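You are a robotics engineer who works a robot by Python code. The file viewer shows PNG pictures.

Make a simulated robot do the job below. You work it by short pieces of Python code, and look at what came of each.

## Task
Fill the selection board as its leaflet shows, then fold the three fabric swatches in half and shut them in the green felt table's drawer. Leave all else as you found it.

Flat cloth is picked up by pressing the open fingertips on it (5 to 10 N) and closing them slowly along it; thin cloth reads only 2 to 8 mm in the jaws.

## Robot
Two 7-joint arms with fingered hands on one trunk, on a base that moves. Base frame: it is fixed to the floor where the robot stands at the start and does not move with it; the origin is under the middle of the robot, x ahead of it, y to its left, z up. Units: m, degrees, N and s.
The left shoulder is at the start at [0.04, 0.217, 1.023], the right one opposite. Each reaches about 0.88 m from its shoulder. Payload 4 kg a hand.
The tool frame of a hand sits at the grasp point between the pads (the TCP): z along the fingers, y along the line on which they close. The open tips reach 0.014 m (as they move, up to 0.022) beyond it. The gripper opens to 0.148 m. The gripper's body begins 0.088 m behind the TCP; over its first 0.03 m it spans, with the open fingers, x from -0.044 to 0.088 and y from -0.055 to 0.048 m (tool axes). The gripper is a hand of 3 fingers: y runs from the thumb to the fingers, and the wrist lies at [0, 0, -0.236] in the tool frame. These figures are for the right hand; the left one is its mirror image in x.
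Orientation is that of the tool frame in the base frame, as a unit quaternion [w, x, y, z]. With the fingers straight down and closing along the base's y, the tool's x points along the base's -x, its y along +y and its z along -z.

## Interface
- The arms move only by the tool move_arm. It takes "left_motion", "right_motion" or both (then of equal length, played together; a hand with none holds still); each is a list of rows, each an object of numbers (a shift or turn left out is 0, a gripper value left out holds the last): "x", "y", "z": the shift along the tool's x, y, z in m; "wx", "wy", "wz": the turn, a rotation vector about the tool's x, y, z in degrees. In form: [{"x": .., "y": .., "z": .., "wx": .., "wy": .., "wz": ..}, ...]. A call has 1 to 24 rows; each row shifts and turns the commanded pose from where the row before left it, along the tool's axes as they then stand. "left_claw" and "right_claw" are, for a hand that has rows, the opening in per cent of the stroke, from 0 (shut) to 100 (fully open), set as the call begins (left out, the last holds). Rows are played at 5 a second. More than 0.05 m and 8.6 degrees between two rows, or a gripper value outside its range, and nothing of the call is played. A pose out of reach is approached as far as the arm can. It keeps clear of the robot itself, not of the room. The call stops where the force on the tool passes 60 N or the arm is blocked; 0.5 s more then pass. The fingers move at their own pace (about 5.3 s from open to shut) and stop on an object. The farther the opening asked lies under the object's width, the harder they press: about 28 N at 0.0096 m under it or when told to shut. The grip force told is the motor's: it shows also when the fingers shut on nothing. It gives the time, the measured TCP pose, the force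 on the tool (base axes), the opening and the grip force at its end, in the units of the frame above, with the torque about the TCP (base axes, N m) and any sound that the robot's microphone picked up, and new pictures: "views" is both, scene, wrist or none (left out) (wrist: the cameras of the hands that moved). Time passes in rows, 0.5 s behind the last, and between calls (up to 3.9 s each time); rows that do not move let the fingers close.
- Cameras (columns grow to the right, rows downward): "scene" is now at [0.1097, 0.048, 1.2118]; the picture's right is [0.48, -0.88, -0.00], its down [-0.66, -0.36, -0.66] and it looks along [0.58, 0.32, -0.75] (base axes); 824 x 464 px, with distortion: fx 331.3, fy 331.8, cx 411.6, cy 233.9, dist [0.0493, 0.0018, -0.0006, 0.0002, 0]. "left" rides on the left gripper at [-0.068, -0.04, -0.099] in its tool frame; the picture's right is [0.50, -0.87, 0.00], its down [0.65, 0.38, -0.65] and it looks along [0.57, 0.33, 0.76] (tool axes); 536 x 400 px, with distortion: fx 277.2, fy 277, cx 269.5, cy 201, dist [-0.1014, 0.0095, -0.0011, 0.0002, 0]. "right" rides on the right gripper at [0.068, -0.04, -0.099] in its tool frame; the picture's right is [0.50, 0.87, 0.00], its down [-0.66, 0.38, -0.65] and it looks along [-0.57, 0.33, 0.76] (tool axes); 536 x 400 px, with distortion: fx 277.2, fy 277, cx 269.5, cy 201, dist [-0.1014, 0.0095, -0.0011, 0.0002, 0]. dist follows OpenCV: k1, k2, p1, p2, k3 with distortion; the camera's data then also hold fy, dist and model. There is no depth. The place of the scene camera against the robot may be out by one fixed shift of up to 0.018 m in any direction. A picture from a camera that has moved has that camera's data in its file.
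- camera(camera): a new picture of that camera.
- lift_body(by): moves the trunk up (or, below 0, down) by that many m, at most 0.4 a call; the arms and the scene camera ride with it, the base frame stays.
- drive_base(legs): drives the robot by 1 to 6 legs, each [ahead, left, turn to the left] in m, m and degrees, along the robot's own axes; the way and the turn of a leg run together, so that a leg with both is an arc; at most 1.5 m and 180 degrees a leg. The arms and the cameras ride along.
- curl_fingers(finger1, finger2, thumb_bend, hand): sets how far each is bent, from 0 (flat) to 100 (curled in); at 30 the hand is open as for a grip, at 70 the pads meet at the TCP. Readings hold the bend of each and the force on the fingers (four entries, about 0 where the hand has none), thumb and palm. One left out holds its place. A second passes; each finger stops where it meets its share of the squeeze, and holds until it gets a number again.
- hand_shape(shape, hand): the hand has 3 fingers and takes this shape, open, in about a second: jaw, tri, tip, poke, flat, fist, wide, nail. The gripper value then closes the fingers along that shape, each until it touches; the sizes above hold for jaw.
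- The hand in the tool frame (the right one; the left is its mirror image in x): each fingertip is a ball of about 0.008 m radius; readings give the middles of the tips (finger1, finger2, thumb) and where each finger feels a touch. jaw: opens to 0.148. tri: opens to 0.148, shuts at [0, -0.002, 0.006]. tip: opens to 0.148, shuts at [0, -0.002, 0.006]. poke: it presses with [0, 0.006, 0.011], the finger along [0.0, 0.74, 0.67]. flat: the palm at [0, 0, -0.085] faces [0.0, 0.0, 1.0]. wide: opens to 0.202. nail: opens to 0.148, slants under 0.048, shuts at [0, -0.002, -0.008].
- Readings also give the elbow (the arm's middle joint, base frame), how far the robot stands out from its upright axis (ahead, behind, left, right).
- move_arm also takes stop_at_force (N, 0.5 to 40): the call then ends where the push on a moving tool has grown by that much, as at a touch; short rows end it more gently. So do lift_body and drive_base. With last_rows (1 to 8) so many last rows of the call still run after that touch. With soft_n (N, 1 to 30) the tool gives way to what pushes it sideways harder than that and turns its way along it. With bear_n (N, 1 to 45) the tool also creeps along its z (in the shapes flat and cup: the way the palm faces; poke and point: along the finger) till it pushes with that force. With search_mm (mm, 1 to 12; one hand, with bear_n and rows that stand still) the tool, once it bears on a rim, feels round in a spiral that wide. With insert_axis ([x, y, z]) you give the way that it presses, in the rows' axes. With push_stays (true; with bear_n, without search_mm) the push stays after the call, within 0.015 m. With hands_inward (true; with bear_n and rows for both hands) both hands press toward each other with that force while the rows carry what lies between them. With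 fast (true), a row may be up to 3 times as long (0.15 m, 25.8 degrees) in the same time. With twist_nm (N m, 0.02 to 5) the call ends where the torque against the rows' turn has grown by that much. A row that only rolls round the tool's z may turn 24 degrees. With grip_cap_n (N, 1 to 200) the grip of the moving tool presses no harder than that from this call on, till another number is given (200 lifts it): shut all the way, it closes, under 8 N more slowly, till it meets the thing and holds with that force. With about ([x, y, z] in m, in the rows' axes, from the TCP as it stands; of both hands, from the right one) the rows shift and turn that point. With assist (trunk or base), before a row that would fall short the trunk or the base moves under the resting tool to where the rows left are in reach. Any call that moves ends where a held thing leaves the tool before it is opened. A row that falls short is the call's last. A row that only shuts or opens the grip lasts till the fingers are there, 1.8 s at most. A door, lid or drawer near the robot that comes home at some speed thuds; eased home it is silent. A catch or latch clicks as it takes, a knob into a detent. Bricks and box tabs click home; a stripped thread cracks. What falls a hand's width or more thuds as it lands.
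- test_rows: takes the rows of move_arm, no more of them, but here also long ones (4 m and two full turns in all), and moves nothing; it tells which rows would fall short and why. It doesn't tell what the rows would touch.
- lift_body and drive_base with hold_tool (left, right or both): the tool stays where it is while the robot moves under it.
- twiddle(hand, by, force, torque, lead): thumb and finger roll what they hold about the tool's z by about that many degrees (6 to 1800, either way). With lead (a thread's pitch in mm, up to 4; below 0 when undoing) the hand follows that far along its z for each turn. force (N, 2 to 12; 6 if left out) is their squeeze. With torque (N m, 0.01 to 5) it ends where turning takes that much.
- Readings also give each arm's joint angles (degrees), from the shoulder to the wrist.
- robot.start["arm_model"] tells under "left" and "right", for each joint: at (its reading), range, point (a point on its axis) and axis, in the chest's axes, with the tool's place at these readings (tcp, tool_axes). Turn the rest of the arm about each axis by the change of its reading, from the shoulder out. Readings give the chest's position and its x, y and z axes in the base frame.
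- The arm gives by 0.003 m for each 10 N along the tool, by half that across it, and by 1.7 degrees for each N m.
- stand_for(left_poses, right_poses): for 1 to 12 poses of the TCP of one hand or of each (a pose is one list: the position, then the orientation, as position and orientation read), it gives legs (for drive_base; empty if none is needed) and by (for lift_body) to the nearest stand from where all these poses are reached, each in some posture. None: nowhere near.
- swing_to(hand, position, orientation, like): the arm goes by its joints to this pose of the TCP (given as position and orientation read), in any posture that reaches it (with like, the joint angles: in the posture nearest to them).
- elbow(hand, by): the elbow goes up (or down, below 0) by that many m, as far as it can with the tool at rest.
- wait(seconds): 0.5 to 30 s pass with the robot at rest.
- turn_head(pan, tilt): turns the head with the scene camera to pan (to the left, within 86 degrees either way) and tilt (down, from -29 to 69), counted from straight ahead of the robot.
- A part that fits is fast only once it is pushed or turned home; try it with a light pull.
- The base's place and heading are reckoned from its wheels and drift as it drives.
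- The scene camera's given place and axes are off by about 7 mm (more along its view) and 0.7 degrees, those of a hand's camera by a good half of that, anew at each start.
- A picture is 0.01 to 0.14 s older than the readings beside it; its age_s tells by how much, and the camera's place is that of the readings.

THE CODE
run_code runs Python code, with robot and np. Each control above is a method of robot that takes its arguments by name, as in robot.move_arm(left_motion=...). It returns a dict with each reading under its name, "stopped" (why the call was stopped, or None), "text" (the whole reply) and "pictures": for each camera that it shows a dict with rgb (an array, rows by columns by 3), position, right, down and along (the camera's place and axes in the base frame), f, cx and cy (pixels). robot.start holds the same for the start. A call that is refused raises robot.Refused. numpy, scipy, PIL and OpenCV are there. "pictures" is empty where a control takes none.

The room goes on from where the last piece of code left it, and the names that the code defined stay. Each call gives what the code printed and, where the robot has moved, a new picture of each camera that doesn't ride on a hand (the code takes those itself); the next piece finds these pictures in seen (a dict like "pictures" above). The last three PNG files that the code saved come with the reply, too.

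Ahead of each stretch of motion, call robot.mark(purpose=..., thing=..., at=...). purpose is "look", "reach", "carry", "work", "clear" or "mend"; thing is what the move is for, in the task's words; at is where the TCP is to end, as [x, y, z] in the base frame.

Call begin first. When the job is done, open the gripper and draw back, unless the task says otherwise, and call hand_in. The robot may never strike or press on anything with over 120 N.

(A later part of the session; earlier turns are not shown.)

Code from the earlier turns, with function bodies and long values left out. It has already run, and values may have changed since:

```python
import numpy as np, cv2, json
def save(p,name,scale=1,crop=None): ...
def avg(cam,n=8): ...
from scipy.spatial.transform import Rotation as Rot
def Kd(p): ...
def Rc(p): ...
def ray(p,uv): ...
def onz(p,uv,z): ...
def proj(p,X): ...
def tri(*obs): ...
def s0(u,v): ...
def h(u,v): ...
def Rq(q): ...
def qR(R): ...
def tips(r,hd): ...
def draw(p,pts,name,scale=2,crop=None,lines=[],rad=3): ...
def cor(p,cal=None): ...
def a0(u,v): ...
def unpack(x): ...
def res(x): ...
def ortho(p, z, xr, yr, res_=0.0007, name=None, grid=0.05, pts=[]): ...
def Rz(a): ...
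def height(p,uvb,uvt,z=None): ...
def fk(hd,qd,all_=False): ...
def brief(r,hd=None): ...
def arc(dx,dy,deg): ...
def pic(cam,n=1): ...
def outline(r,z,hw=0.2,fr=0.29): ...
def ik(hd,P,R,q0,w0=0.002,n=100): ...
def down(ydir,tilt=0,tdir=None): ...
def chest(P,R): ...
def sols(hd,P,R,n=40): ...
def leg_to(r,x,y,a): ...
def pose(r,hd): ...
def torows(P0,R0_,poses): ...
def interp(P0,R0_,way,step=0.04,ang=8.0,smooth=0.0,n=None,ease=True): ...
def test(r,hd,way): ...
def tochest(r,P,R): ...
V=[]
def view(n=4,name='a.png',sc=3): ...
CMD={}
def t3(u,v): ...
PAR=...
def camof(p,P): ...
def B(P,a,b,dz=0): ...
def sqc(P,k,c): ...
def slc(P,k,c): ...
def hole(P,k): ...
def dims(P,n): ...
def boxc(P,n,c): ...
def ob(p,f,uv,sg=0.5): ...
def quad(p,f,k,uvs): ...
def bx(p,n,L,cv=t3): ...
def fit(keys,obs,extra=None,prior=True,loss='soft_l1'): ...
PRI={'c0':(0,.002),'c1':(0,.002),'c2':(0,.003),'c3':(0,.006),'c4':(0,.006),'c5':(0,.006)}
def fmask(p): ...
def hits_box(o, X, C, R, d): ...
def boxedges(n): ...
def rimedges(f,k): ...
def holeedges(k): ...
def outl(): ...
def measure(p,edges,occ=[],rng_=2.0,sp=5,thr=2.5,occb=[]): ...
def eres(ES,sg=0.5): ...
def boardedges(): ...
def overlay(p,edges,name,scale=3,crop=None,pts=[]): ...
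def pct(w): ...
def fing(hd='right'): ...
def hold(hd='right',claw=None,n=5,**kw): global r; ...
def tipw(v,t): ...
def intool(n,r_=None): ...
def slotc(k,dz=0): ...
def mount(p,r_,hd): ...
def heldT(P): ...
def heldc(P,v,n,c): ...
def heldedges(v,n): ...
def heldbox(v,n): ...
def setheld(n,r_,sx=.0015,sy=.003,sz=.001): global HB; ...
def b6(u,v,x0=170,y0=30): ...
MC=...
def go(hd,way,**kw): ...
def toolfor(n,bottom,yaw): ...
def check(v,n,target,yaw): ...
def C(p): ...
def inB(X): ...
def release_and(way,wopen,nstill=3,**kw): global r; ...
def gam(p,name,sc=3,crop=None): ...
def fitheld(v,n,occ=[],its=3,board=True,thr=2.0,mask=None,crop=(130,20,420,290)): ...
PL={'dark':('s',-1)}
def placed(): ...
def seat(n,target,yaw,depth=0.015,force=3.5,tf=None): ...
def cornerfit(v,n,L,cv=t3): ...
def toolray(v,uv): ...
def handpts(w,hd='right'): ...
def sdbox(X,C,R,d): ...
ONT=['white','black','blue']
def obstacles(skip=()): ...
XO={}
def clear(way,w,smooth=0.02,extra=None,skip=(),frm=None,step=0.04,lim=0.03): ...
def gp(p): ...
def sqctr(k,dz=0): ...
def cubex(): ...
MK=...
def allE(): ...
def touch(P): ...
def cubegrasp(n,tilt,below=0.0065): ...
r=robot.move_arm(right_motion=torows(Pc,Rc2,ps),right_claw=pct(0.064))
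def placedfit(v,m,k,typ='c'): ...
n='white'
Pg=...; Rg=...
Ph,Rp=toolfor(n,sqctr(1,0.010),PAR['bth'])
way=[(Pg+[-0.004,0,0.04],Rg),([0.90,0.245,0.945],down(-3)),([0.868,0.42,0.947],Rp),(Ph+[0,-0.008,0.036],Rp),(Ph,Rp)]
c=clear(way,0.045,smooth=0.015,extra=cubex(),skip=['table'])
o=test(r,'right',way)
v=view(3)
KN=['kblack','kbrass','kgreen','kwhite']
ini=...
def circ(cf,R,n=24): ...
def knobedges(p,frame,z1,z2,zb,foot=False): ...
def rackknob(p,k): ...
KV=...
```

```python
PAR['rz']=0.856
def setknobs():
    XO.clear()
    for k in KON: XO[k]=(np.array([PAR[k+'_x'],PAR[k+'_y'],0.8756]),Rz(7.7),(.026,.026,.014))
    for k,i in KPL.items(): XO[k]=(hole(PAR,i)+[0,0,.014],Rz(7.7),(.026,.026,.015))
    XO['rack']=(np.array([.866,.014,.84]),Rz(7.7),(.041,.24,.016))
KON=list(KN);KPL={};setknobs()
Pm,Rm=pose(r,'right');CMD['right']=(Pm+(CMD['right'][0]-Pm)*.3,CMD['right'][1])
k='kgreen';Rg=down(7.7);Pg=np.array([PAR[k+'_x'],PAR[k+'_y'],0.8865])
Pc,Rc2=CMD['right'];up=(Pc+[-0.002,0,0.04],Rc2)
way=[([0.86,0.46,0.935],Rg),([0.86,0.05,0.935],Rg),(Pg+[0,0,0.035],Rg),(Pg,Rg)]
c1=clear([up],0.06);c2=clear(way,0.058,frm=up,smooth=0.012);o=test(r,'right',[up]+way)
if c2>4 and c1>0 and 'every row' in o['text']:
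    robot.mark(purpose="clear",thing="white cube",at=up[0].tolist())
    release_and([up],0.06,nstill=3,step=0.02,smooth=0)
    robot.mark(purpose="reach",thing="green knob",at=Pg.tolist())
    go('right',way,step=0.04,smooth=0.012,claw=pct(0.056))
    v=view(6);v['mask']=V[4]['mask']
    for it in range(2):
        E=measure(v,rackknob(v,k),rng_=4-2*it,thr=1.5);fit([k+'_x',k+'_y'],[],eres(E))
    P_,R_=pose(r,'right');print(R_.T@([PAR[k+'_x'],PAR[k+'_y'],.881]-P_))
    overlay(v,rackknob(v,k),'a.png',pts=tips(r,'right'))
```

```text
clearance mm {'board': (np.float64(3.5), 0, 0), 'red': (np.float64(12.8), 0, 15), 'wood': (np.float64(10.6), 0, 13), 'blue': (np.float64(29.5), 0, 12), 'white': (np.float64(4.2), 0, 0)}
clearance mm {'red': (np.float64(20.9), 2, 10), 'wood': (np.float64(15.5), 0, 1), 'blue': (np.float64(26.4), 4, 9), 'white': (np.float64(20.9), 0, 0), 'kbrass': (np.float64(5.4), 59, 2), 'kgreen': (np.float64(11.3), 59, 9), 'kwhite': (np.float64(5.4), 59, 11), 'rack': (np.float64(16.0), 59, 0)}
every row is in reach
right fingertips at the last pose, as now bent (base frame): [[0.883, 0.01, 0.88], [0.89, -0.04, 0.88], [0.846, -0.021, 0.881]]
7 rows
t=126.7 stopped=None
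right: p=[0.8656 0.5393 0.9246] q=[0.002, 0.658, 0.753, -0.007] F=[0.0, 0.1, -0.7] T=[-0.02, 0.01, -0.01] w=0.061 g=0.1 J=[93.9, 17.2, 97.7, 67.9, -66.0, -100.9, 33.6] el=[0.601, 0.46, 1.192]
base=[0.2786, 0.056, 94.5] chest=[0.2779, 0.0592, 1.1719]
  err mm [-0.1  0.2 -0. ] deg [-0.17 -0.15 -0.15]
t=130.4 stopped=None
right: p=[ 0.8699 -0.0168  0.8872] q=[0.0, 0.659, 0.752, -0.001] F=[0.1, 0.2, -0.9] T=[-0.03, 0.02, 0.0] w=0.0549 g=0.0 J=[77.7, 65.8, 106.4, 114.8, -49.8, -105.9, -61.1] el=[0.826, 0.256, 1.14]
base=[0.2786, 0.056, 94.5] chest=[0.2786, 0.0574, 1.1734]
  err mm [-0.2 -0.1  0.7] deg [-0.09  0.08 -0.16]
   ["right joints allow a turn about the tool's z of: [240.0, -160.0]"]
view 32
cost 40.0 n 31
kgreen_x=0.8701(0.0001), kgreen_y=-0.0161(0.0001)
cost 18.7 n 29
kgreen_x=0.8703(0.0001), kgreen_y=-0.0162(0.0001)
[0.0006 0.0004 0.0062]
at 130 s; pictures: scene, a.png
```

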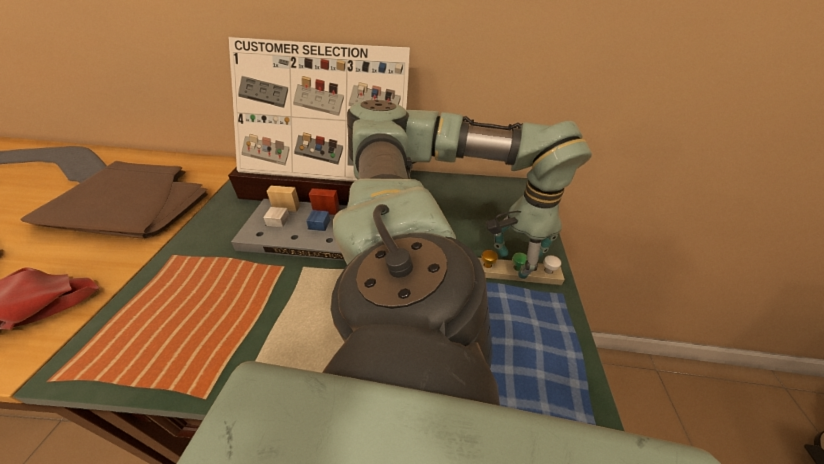

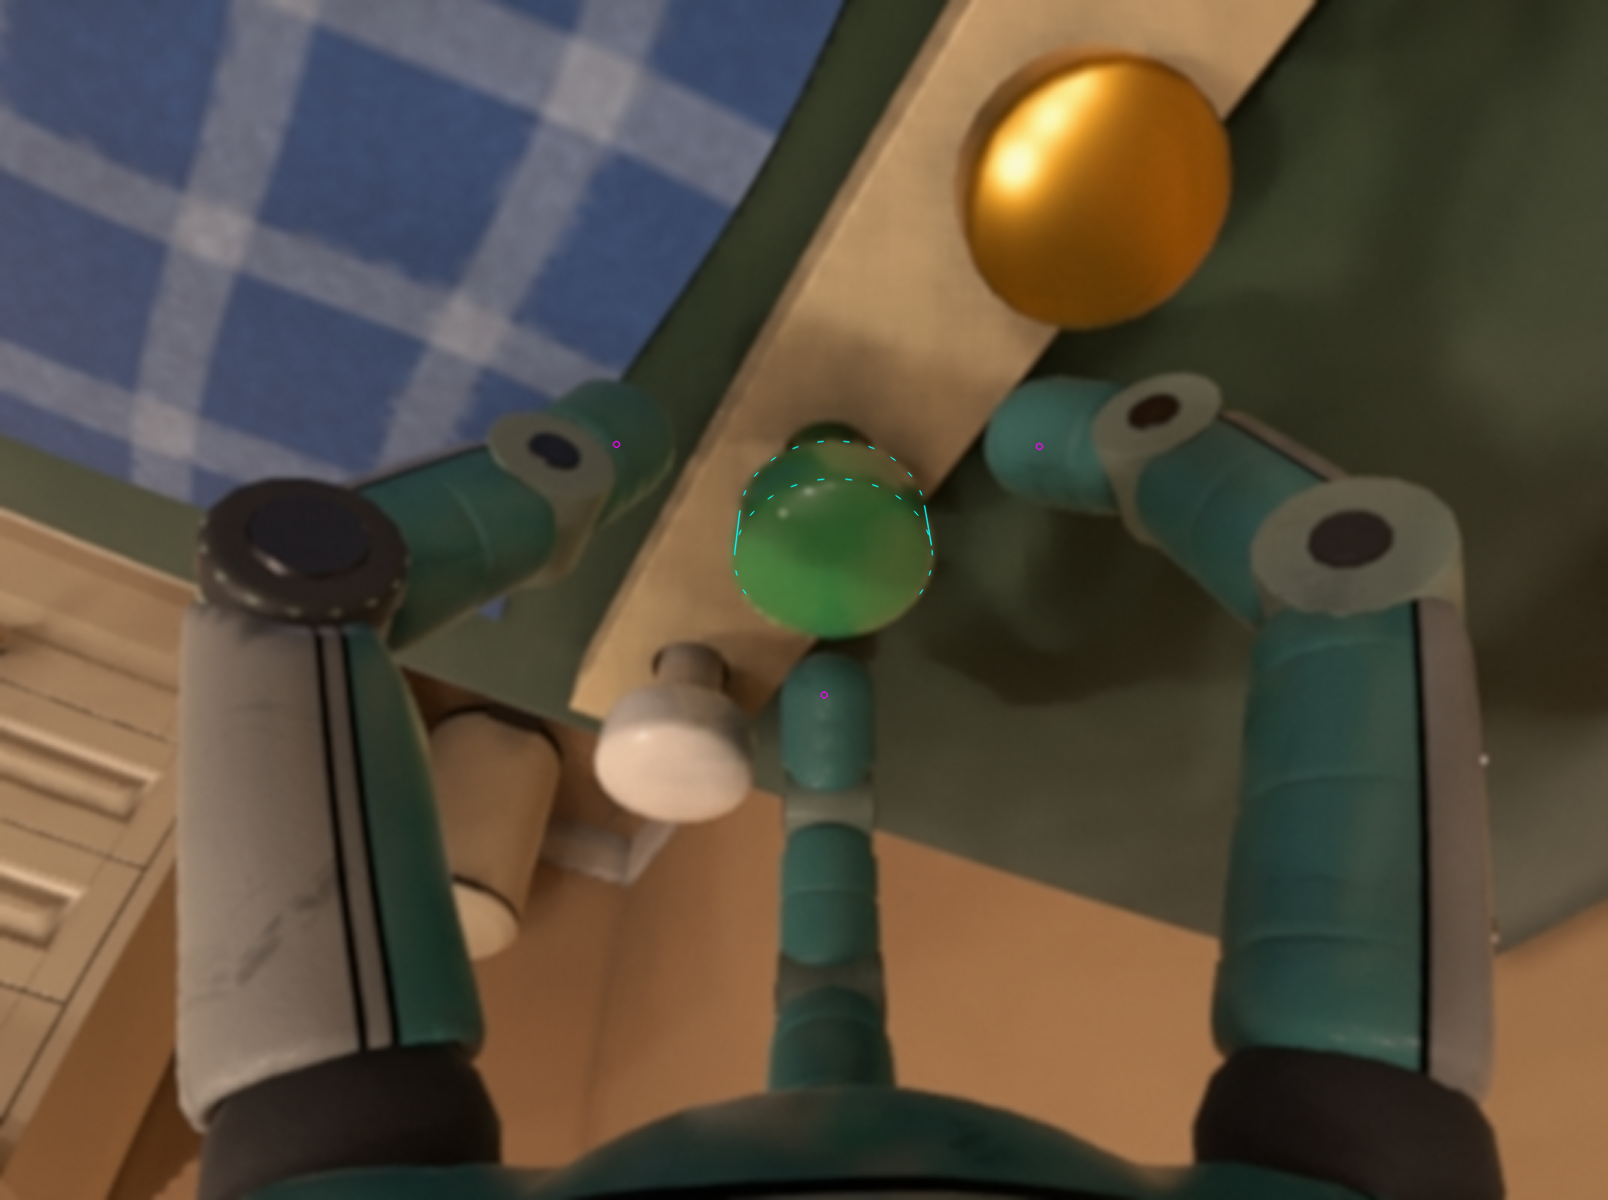

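```python
Pg=Pg+(np.array([PAR[k+'_x'],PAR[k+'_y'],.8865])-pose(r,'right')[0])*.7
go('right',[(Pg,Rg)],claw=pct(0.02),n=1,pad=7,grip_cap_n=10);fing()
RG_=r;v=view(3,'b.png',2)
robot.mark(purpose="carry",thing="green knob",at=(hole(PAR,3)+[0,0,.028]).tolist())
go('right',[(Pg+[0,0,0.022],Rg)],step=0.008,ease=False,stop_at_force=6);fing()
v=view(6);gam(v,'a.png',10,(205,90,345,235))
```

```text
t=133.0 stopped=None
right: p=[ 0.87   -0.0169  0.8864] q=[0.0, 0.659, 0.752, -0.001] F=[0.3, 0.1, -0.5] T=[-0.02, 0.08, 0.0] w=0.026 g=6.9 J=[77.6, 65.7, 106.6, 114.8, -49.8, -105.8, -61.1] el=[0.826, 0.256, 1.139]
base=[0.2786, 0.056, 94.5] chest=[0.2786, 0.057, 1.1733]
  err mm [-0.4 -0.7  0.4] deg [-0.09  0.08 -0.16]
   ["right joints allow a turn about the tool's z of: [240.0, -160.0]"]
  tips [[0.0192, 0.0109, 0.0063], [-0.0179, 0.0106, 0.0056], [-0.0001, -0.021, 0.0053]] bend [63.0, 63.0, 63.0] ff [6.7, 6.2, 0.1, 0.0, 6.9, 0.0] {'right_touch': [[0.014, 0.0077, 0.0064], [-0.0129, 0.0077, 0.0072], [-0.0007, -0.0143, 0.0064]]}
view 33
t=134.7 stopped=None
right: p=[ 0.8701 -0.0167  0.9083] q=[0.0, 0.658, 0.753, -0.001] F=[-0.1, -0.3, -0.2] T=[0.04, -0.02, -0.01] w=0.026 g=6.8 J=[79.4, 65.8, 101.4, 115.3, -49.9, -109.9, -59.2] el=[0.826, 0.257, 1.146]
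base=[0.2786, 0.056, 94.5] chest=[0.2787, 0.057, 1.1733]
  err mm [-0.3 -0.5  0.3] deg [-0.09  0.08  0.  ]
   ["right joints allow a turn about the tool's z of: [240.0, -150.0]"]
  tips [[0.0189, 0.0095, 0.0058], [-0.0179, 0.0106, 0.0056], [-0.0001, -0.021, 0.0053]] bend [62.0, 63.0, 63.0] ff [6.7, 6.3, 0.1, 0.0, 6.9, 0.0] {'right_touch': [[0.0137, 0.0077, 0.0067], [-0.0128, 0.0076, 0.0062], [0.0011, -0.0152, 0.0071]]}
view 34
at 135 s; pictures: scene, b.png, a.png
```

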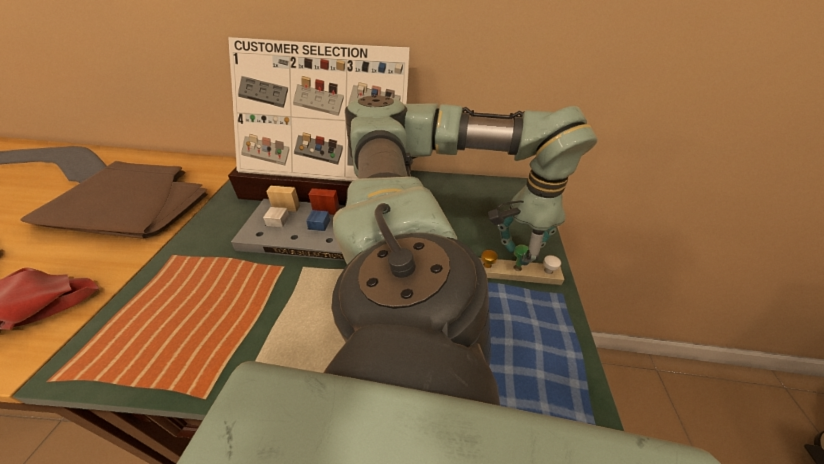

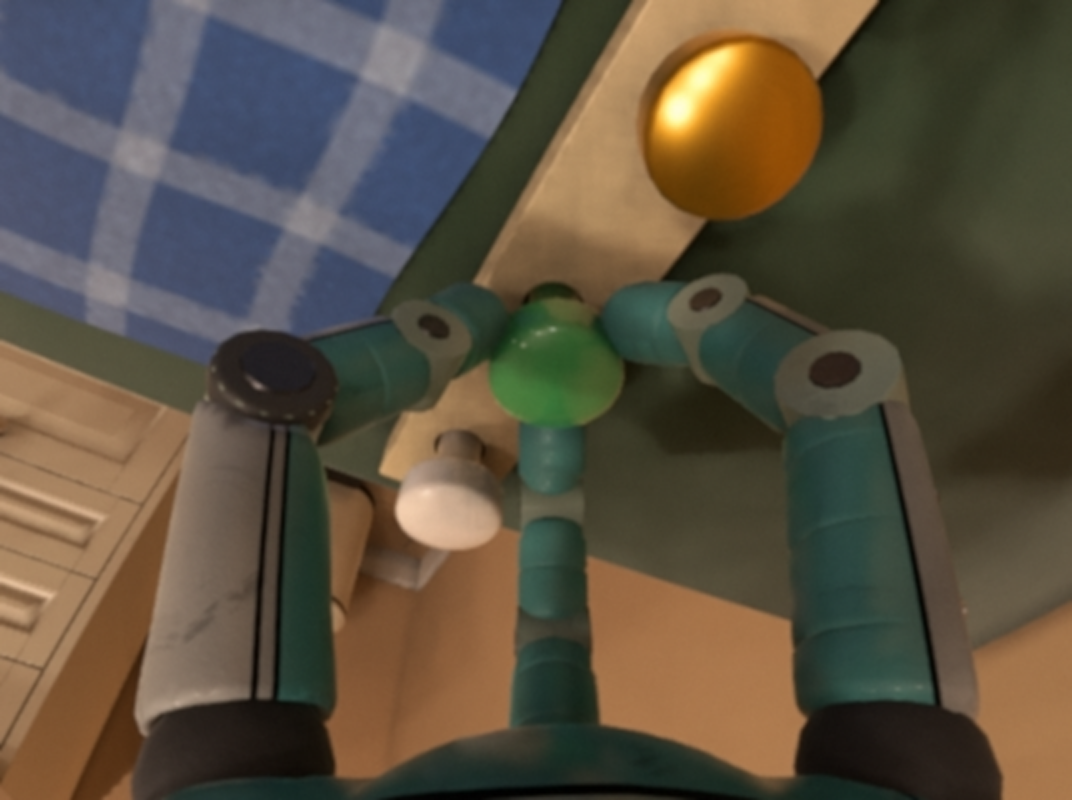

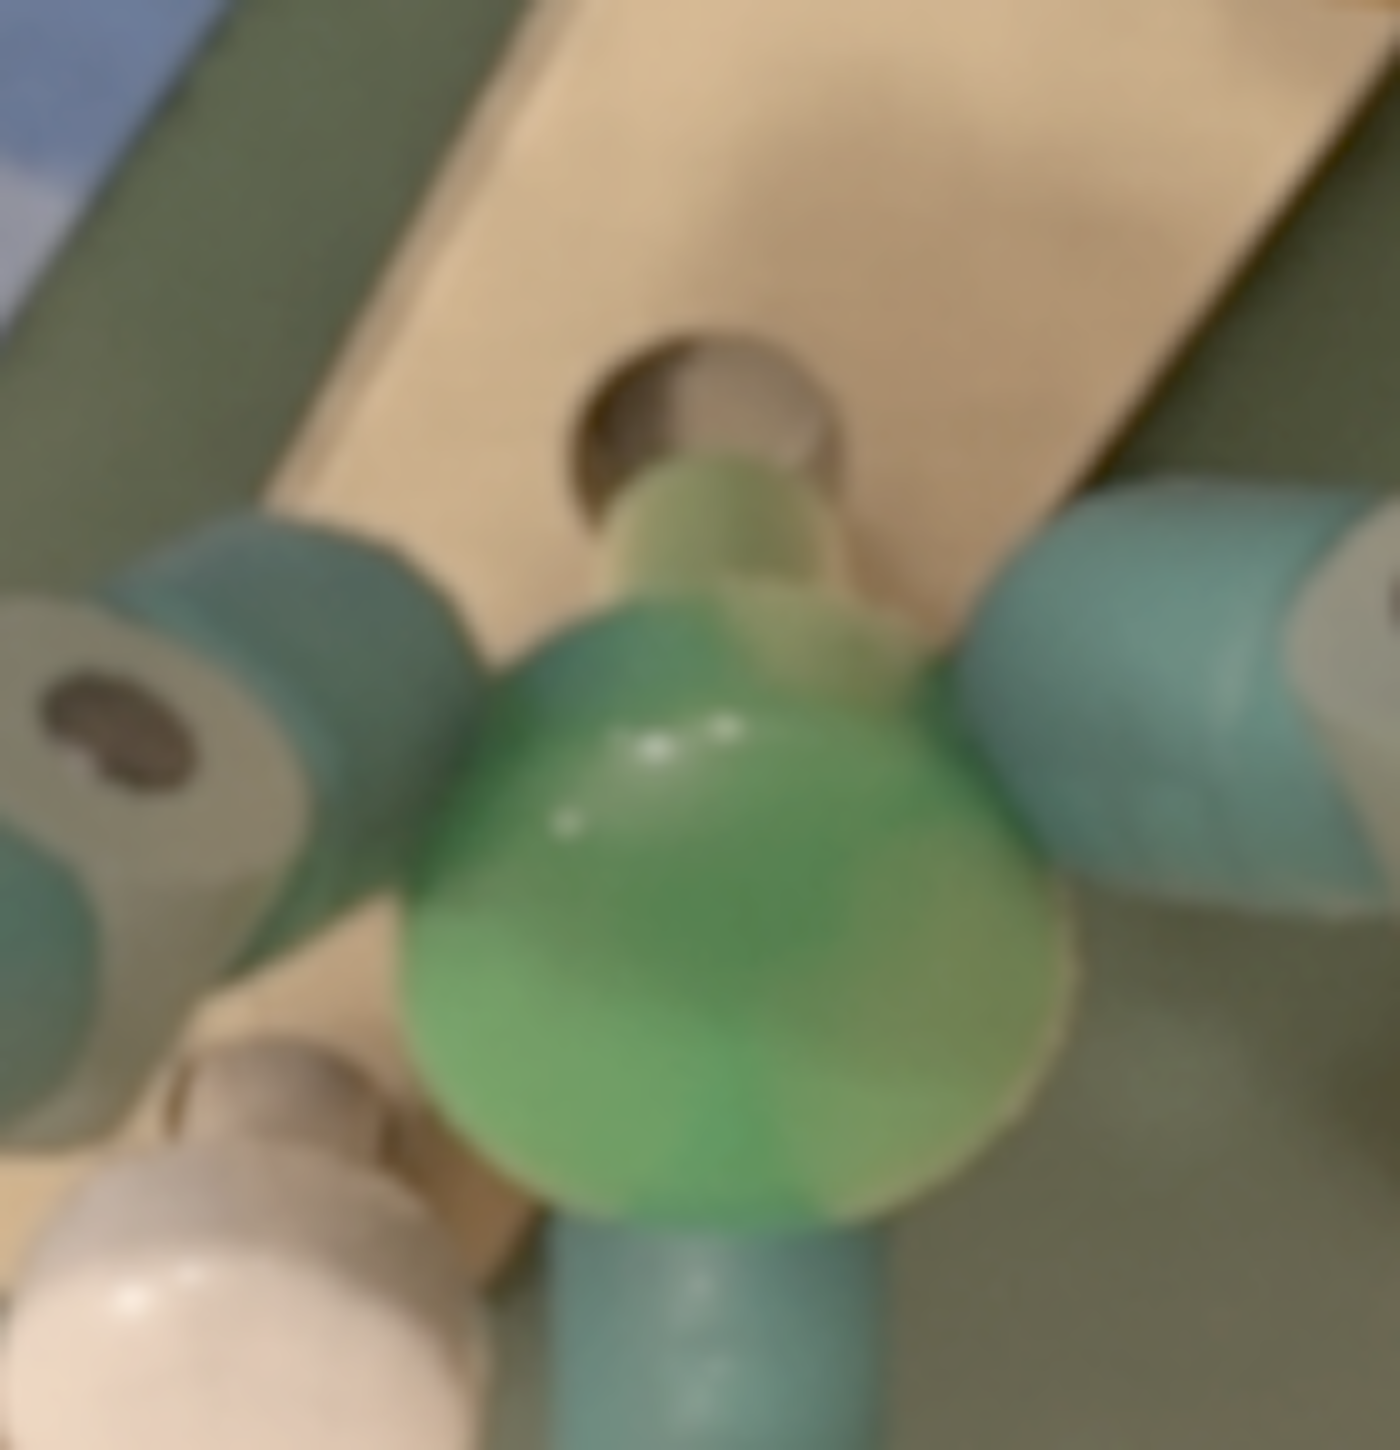

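```python
def kframe(v):
    Pt,Rt=pose(v['r'],'right')
    def fr(P,z):
        t,Rh=heldT(P);return Pt+Rt@(t+Rh@[0,0,z]),Rt@Rh
    return fr
def heldknob(v): return knobedges(v,kframe(v),lambda P:-0.0108,lambda P:0.,lambda P:-P['kL'],foot=True)
def setknob(r_,k):
    global HB
    P,R=pose(r_,'right');HB=R.T@Rz(PAR['bth']);t=R.T@([PAR[k+'_x'],PAR[k+'_y'],PAR['kz2']]-P)
    PAR.update(hx=t[0],hy=t[1],hz=t[2],h0th=0,h1th=0,h2th=0)
    PRI.update(hx=(0.0003,.0005),hy=(0.0003,.0005),hz=(t[2],.0002),h0th=(0,1),h1th=(0,1));print('held',t)
MN=[[(200,1200),(260,590),(300,480),(580,445),(690,415),(765,465),(740,540),(640,640),(490,670),(520,1060),(520,1150),(760,1070),(775,635),(885,635),(900,1075),(1180,1150),(1175,640),(1040,560),(935,545),(890,470),(930,415),(1100,400),(1360,520),(1470,1080),(1500,1200)]]
setknob(RG_,k);v['mask']=MN
o_,d_=toolray(v,(205+71.5-.45,90+45.6-.45));ax_=np.array([PAR['hx'],PAR['hy']]);dist=np.linalg.norm(o_[:2]-ax_)-0.0063;zf=o_[2]+d_[2]*dist/np.linalg.norm(d_[:2]);print('foot',zf,'length',zf-PAR['hz'],'foot z in rack',0.8864-zf)
PAR['kL']=zf-PAR['hz']
def ktool(n,bottom,yaw):
    t,Rh=heldT(PAR);Rt=Rz(yaw)@Rh.T
    return np.array(bottom)+[0,0,PAR['kL']]-Rt@t,Rt
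def kcheck(v,i):
    c,R=kframe(v)(PAR,-PAR['kL']);print('foot-hole (a,b,z) mm',(Rz(PAR['bth']).T@(c-hole(PAR,i))*1000).round(1),'rot',np.degrees(Rot.from_matrix(Rz(PAR['bth']).T@R).as_rotvec()).round(1))
KON.remove(k);setknobs()
def kex(): return np.array([[0,0,.006,.015],[0,0,.025,.007],[0,0,PAR['kL']-.006,.007]])
Ph,Rp=ktool(k,hole(PAR,3)+[0,0,0.008],PAR['bth'])
way=[(Pg+[0,0.002,0.062],Rg),(Ph+[0,-0.07,0.032],Rp),(Ph+[0,0,0.018],Rp),(Ph,Rp)]
print(Ph);c=clear(way,0.028,smooth=0.012,extra=kex());o=test(r,'right',way)
if c>4 and 'every row' in o['text']:
    go('right',way,step=0.032,smooth=0.012);fing()
    v=view(8);v['mask']=MN;overlay(gp(v),heldknob(v)+boardedges(),'a.png',10,(205,80,345,225));kcheck(v,3)
```

```text
held [ 0.0007  0.0004 -0.    ]
foot 0.03929616648171361 length 0.03934124323091299 foot z in rack 0.8471038335182863
[0.8475 0.3139 0.9141]
clearance mm {'board': (np.float64(7.0), 59, 35), 'black': (np.float64(17.8), 59, 0), 'kblack': (np.float64(17.1), 26, 35), 'kbrass': (np.float64(17.5), 16, 35), 'kwhite': (np.float64(27.0), 0, 9), 'rack': (np.float64(18.0), 0, 35)}
every row is in reach
right fingertips at the last pose, as now bent (base frame): [[0.855, 0.334, 0.908], [0.861, 0.297, 0.908], [0.827, 0.311, 0.908]]
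t=137.8 stopped=None
right: p=[0.8463 0.3138 0.9142] q=[0.001, 0.659, 0.752, -0.002] F=[-0.5, 0.1, 0.3] T=[-0.02, -0.08, 0.01] w=0.0262 g=6.4 J=[89.0, 18.7, 93.5, 113.7, -54.3, -106.1, -12.0] el=[0.61, 0.458, 1.165]
base=[0.2786, 0.056, 94.5] chest=[0.278, 0.0585, 1.1716]
  err mm [-1.2 -0.1  0.1] deg [-0.16 -0.01  0.  ]
   ["right joints allow a turn about the tool's z of: [190.0, -200.0]"]
  tips [[0.0184, 0.0118, 0.0062], [-0.0179, 0.0106, 0.0056], [-0.0001, -0.021, 0.0053]] bend [63.0, 63.0, 63.0] ff [6.7, 6.1, 0.0, 0.0, 6.9, 0.1] {'right_touch': [[0.0139, 0.008, 0.0061], [-0.0126, 0.0078, 0.0059], [0.0017, -0.0144, 0.007]]}
view 35
foot-hole (a,b,z) mm [-1.3 -0.   8.1] rot [-0.2  0.   0. ]
at 138 s; pictures: scene, a.png
```

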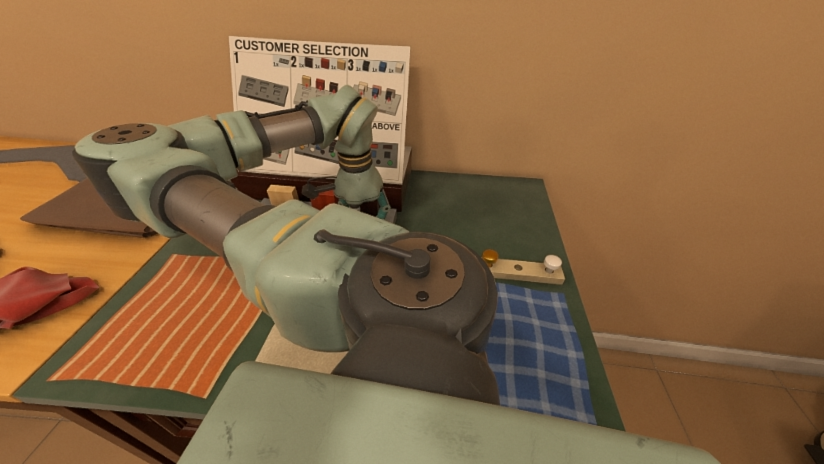

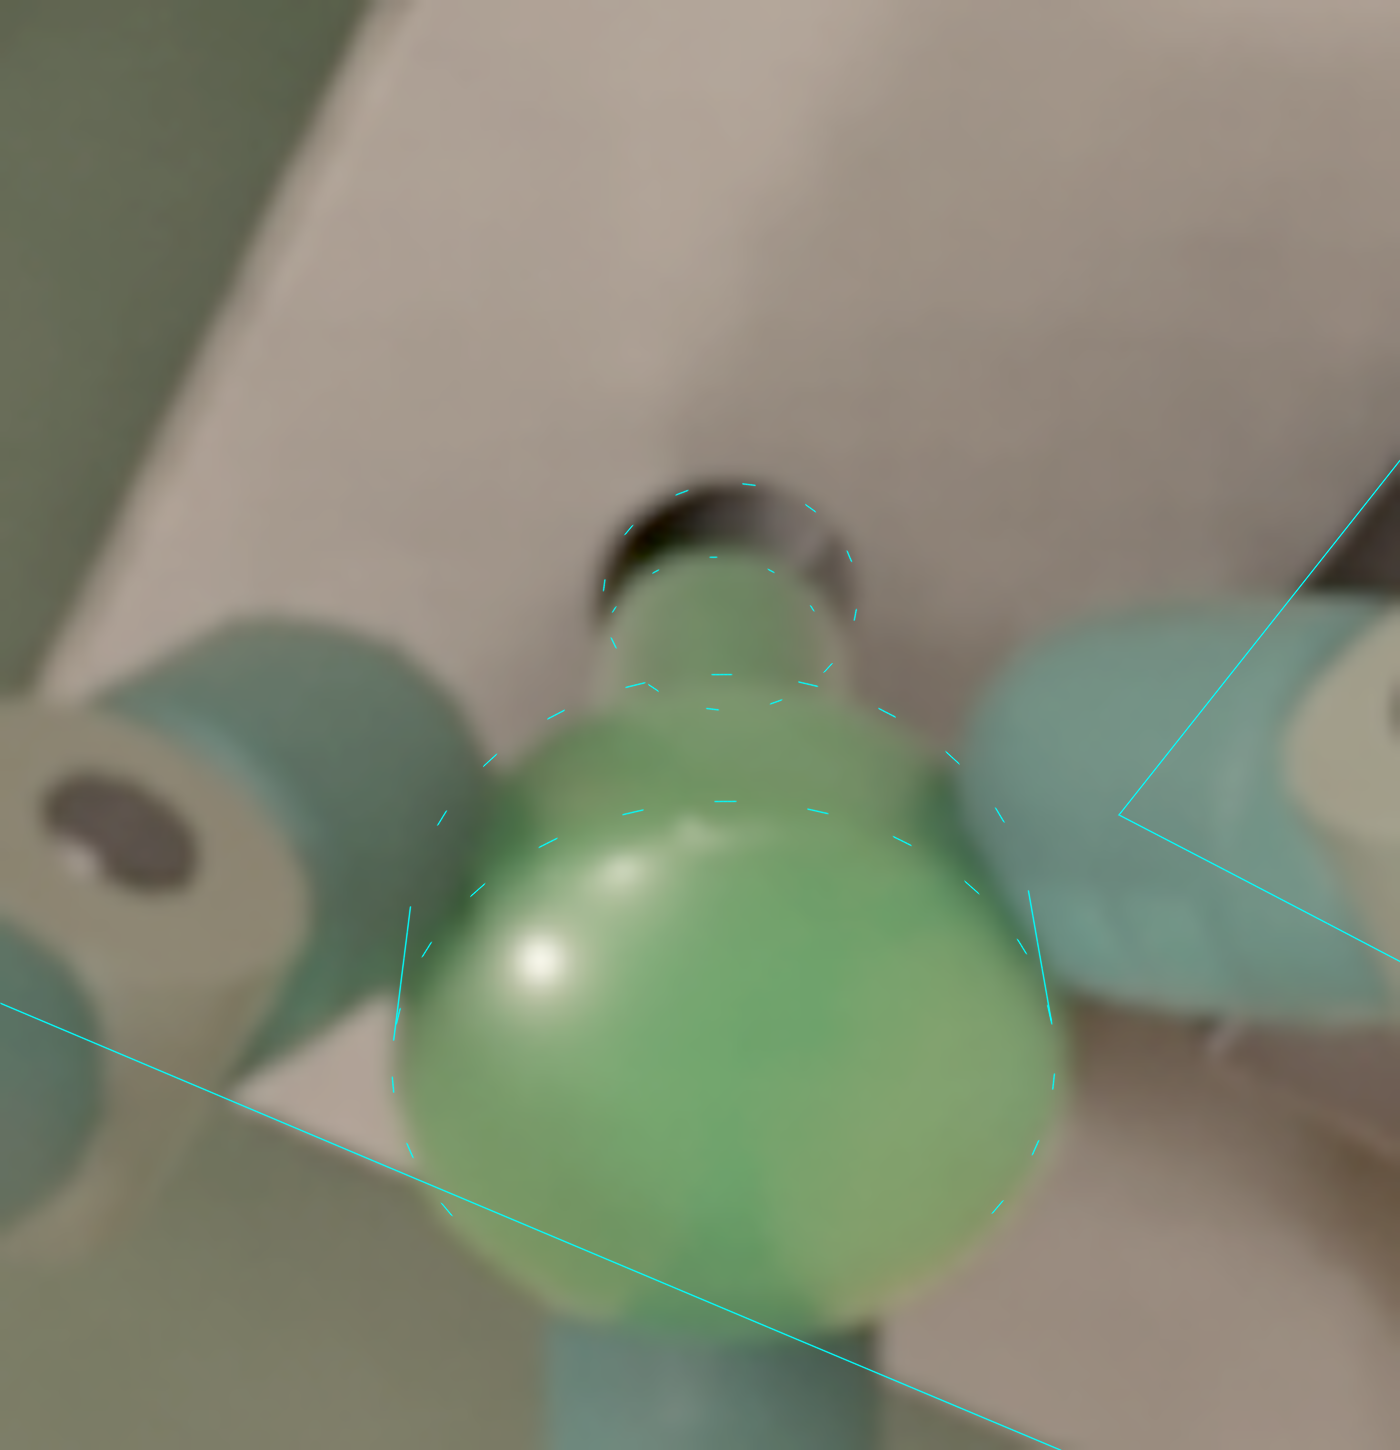

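```python
def holefit(v,i):
    v['mask']=MN+[[(780,400),(880,400),(940,560),(730,560)]]
    E=measure(v,boardedges(),occb=placed(),rng_=2.5);fit(['bx','by'],[],eres(E),loss='cauchy');v['mask']=MN
holefit(v,3);kcheck(v,3)
seat(k,hole(PAR,3),PAR['bth'],depth=0.019,tf=ktool)
v=view(4);kcheck(v,3);gam(v,'a.png',4,(120,30,420,280))
```

```text
cost 3.0 n 20
bx=0.8809(0.0002), by=0.4401(0.0002)
foot-hole (a,b,z) mm [-1.2  0.1  8.1] rot [-0.2  0.   0. ]
t=139.8 stopped=stopped in row 8 (right hand): the force on the tool changed by as much as was asked; the commanded pose now lies on the row's line, as far along as the tool got
right: p=[0.8474 0.3135 0.8922] q=[0.001, 0.658, 0.753, -0.002] F=[-0.2, 0.3, 0.9] T=[-0.04, 0.07, -0.01] w=0.0264 g=8.2 J=[86.9, 18.9, 96.5, 113.1, -52.4, -104.3, -12.8] el=[0.611, 0.456, 1.151]
base=[0.2786, 0.056, 94.5] chest=[0.2779, 0.0587, 1.1715]
  err mm [-1.  -0.3  9.1] deg [-0.16 -0.01  0.16]
   ["right joints allow a turn about the tool's z of: [190.0, -200.0]", "stopped in row 8 (right hand): the force on the tool changed by as much as was asked; the commanded pose now lies on the row's line, as far along as the tool got"]
  tips [[0.0184, 0.0118, 0.0062], [-0.0179, 0.0106, 0.0056], [-0.0001, -0.021, 0.0053]] bend [63.0, 63.0, 63.0] ff [7.8, 6.7, 0.0, 0.0, 8.4, 0.0] {'right_touch': [[0.0136, 0.0079, 0.0057], [-0.0123, 0.008, 0.0055], [0.0003, -0.015, 0.0069]]}
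view 36
foot-hole (a,b,z) mm [ -0.2  -0.3 -13.9] rot [-0.2  0.   0.2]
at 140 s; pictures: scene, a.png
```

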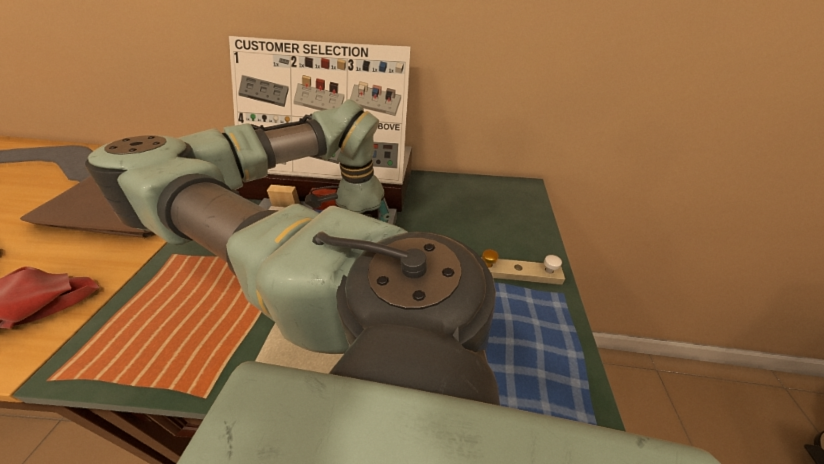

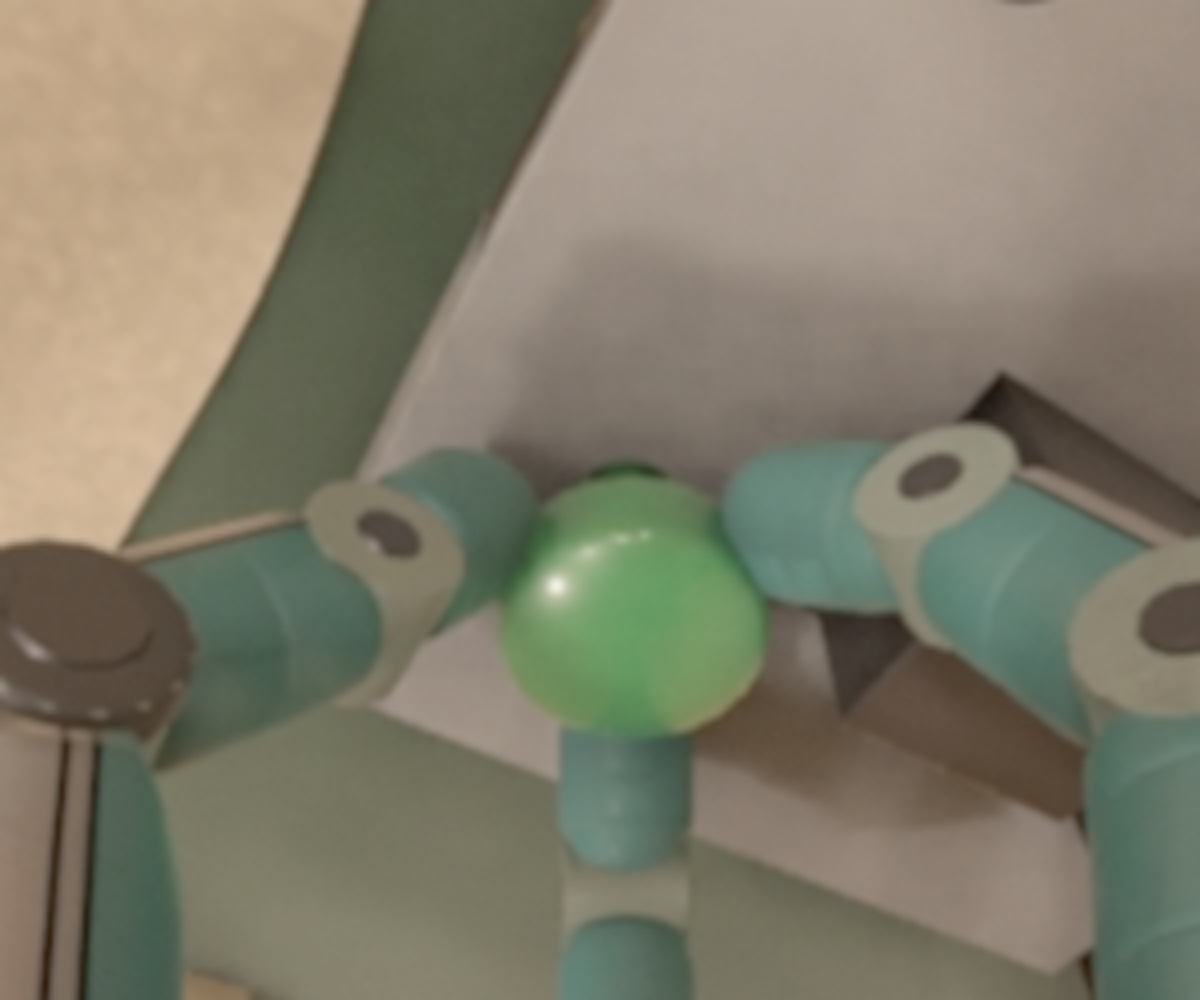

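```python
draw(C(V[26]),[],'c.png',8,(160,10,260,100),lines=[[hole(PAR,1)+[.0076*np.cos(a),.0076*np.sin(a),dz] for a in np.linspace(0,6.283,25)] for dz in (0,-.015)])
PAR['kL']=0.0403
def nextknob(prev,pi,pname,k_,i,name):
    global k,Pg,Rg,v,RG_
    KPL[prev]=pi;setknobs();k=k_
    Pm,Rm=pose(r,'right');CMD['right']=(Pm+(CMD['right'][0]-Pm)*.3,CMD['right'][1])
    Rg=down(7.7);Pg=np.array([PAR[k+'_x'],PAR[k+'_y'],0.8862])
    Pc,Rc2=CMD['right'];up=(Pc+[0,0,0.032],Rc2)
    way=[(Pc+[0,-0.04,0.038],Rg),(Pg+[0,0.03,0.04],Rg),(Pg+[0,0,0.025],Rg),(Pg,Rg)]
    c1=clear([up],0.05);c2=clear(way,0.054,frm=up,smooth=0.01);o=test(r,'right',[up]+way)
    if not(c2>3 and c1>2 and 'every row' in o['text']): return False
    robot.mark(purpose="clear",thing=pname,at=up[0].tolist())
    release_and([up],0.05,nstill=3,step=0.016,smooth=0)
    robot.mark(purpose="reach",thing=name,at=Pg.tolist())
    go('right',way,step=0.038,smooth=0.01,claw=pct(0.054))
    v=view(5,'b.png',2);v['mask']=V[4]['mask'];old=PAR[k+'_x'],PAR[k+'_y']
    for it in range(2):
        E=measure(gp(v),rackknob(v,k),rng_=3-it,thr=1.5);fit([k+'_x',k+'_y'],[],eres(E))
    PAR[k+'_x'],PAR[k+'_y']=(PAR[k+'_x']+old[0])/2,(PAR[k+'_y']+old[1])/2
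    d=np.array([PAR[k+'_x'],PAR[k+'_y'],.8864])-pose(r,'right')[0];print('off',d)
    if np.linalg.norm(d)>0.003: return False
    Pg=Pg+d*.7
    go('right',[(Pg,Rg)],claw=pct(0.02),n=1,pad=6,grip_cap_n=10);fing()
    if r['right_width']<0.022 or r['right_grip_force']<3: return False
    RG_=r;setknob(r,k);KON.remove(k);setknobs()
    robot.mark(purpose="carry",thing=name,at=(hole(PAR,i)+[0,0,.026]).tolist())
    Ph,Rp=ktool(k,hole(PAR,i)+[0,0,0.008],PAR['bth'])
    way=[(Pg+[0,0,0.035],Rg),(Pg+[0,0.012,0.064],Rg),(Ph+[0.003,-0.025,0.04],Rp),(Ph+[0,0,0.018],Rp),(Ph,Rp)]
    c=clear(way,0.028,smooth=0.008,extra=kex(),skip=['rack','table']);o=test(r,'right',way)
    if not(c>4 and 'every row' in o['text']): return False
    ps=[(Pg+[0,0,z],Rg) for z in(.003,.009,.02)]+interp(Pg+[0,0,.02],Rg,way,0.036,8,0.008)
    run(ps);fing()
    v=view(8);v['mask']=MN;holefit(v,i);kcheck(v,i);overlay(gp(v),heldknob(v)+boardedges(),'a.png',10,(205,80,345,225))
    return True
def run(ps,hd='right',claw=None,pad=0,**kw):
    global r
    rows=torows(*(CMD.get(hd) or pose(r,hd)),ps)+[dict(x=0.)]*pad
    while rows:
        a={hd+'_motion':rows[:24]};rows=rows[24:]
        if claw is not None: a[hd+'_claw']=float(claw)
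        r=robot.move_arm(**a,**kw)
        if r['stopped']: break
    CMD[hd]=None if r['stopped'] else ps[-1];brief(r,hd)
print(nextknob('kgreen',3,'green knob','kblack',2,'black knob'))
```

```text
clearance mm {'board': (np.float64(11.4), 0, 0), 'black': (np.float64(3.4), 0, 1), 'kgreen': (np.float64(6.5), 11, 0)}
clearance mm {'black': (np.float64(22.9), 0, 0), 'kblack': (np.float64(9.4), 57, 9), 'kbrass': (np.float64(5.9), 59, 11), 'kgreen': (np.float64(16.2), 2, 0), 'rack': (np.float64(15.7), 59, 9)}
every row is in reach
right fingertips at the last pose, as now bent (base frame): [[0.862, 0.126, 0.879], [0.867, 0.089, 0.879], [0.833, 0.103, 0.879]]
5 rows
t=143.0 stopped=None
right: p=[0.8482 0.3139 0.9235] q=[0.001, 0.658, 0.753, -0.002] F=[0.0, -0.1, -0.3] T=[0.04, 0.0, -0.01] w=0.0492 g=0.1 J=[90.3, 18.9, 92.4, 113.4, -55.6, -106.3, -11.8] el=[0.612, 0.457, 1.173]
base=[0.2786, 0.056, 94.5] chest=[0.2778, 0.0586, 1.1716]
  err mm [ 0.5  0.3 -0.7] deg [-0.16 -0.01  0.16]
t=145.2 stopped=None
right: p=[0.8544 0.106  0.8854] q=[0.0, 0.658, 0.753, -0.001] F=[0.1, 0.2, 0.3] T=[-0.03, 0.0, 0.01] w=0.053 g=0.1 J=[80.1, 45.4, 101.7, 123.1, -46.4, -109.5, -47.1] el=[0.753, 0.363, 1.126]
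base=[0.2786, 0.056, 94.5] chest=[0.2782, 0.058, 1.1722]
  err mm [ 1.   0.2 -0.8] deg [-0.09  0.08  0.  ]
   ["right joints allow a turn about the tool's z of: [240.0, -170.0]"]
view 37
cost 16.6 n 28
kblack_x=0.8538(0.0001), kblack_y=0.1061(0.0001)
cost 16.9 n 28
kblack_x=0.8538(0.0001), kblack_y=0.1061(0.0001)
off [-0.0008 -0.      0.001 ]
t=147.4 stopped=None
right: p=[0.8535 0.1054 0.8863] q=[0.0, 0.659, 0.752, -0.001] F=[0.1, 0.3, 0.1] T=[-0.05, 0.02, -0.02] w=0.0293 g=9.6 J=[80.1, 45.4, 101.5, 123.4, -46.5, -109.7, -47.2] el=[0.753, 0.363, 1.127]
base=[0.2786, 0.056, 94.5] chest=[0.2785, 0.0577, 1.1722]
  err mm [ 0.6 -0.4 -0.6] deg [-0.09  0.08 -0.16]
   ["right joints allow a turn about the tool's z of: [240.0, -170.0]"]
  tips [[0.0193, 0.0114, 0.0059], [-0.0184, 0.0106, 0.0046], [-0.0005, -0.021, 0.0053]] bend [63.0, 63.0, 62.0] ff [7.2, 6.6, 0.0, 0.1, 7.3, 0.1] {'right_touch': [[0.014, 0.0083, 0.006], [-0.0139, 0.0084, 0.0044], [0.0001, -0.0157, 0.0059]]}
held [ 0.0006  0.0002 -0.0001]
clearance mm {'board': (np.float64(6.9), 59, 35), 'black': (np.float64(25.2), 59, 9), 'blue': (np.float64(18.3), 59, 0), 'kbrass': (np.float64(16.6), 0, 11), 'kgreen': (np.float64(16.8), 40, 35)}
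every row is in reach
right fingertips at the last pose, as now bent (base frame): [[0.844, 0.414, 0.909], [0.848, 0.376, 0.91], [0.815, 0.391, 0.91]]
t=150.7 stopped=None
right: p=[0.8377 0.3939 0.9145] q=[0.001, 0.659, 0.752, -0.002] F=[-0.4, -0.3, -0.5] T=[0.05, -0.07, -0.01] w=0.0293 g=9.8 J=[90.4, 12.3, 94.0, 104.7, -56.7, -104.0, 2.4] el=[0.571, 0.469, 1.172]
base=[0.2786, 0.056, 94.5] chest=[0.2779, 0.0589, 1.1712]
  tips [[0.0189, 0.0112, 0.0058], [-0.0189, 0.0109, 0.0054], [-0.0005, -0.021, 0.0053]] bend [63.0, 63.0, 62.0] ff [7.6, 6.7, 0.1, 0.1, 7.4, 0.0] {'right_touch': [[0.0134, 0.0079, 0.0061], [-0.0135, 0.0079, 0.004], [0.0001, -0.0155, 0.005]]}
view 38
cost 5.6 n 29
bx=0.8808(0.0002), by=0.4400(0.0002)
foot-hole (a,b,z) mm [1.1 0.6 7.5] rot [-0.2  0.   0. ]
True
at 151 s; pictures: scene, c.png, b.png, a.png
```

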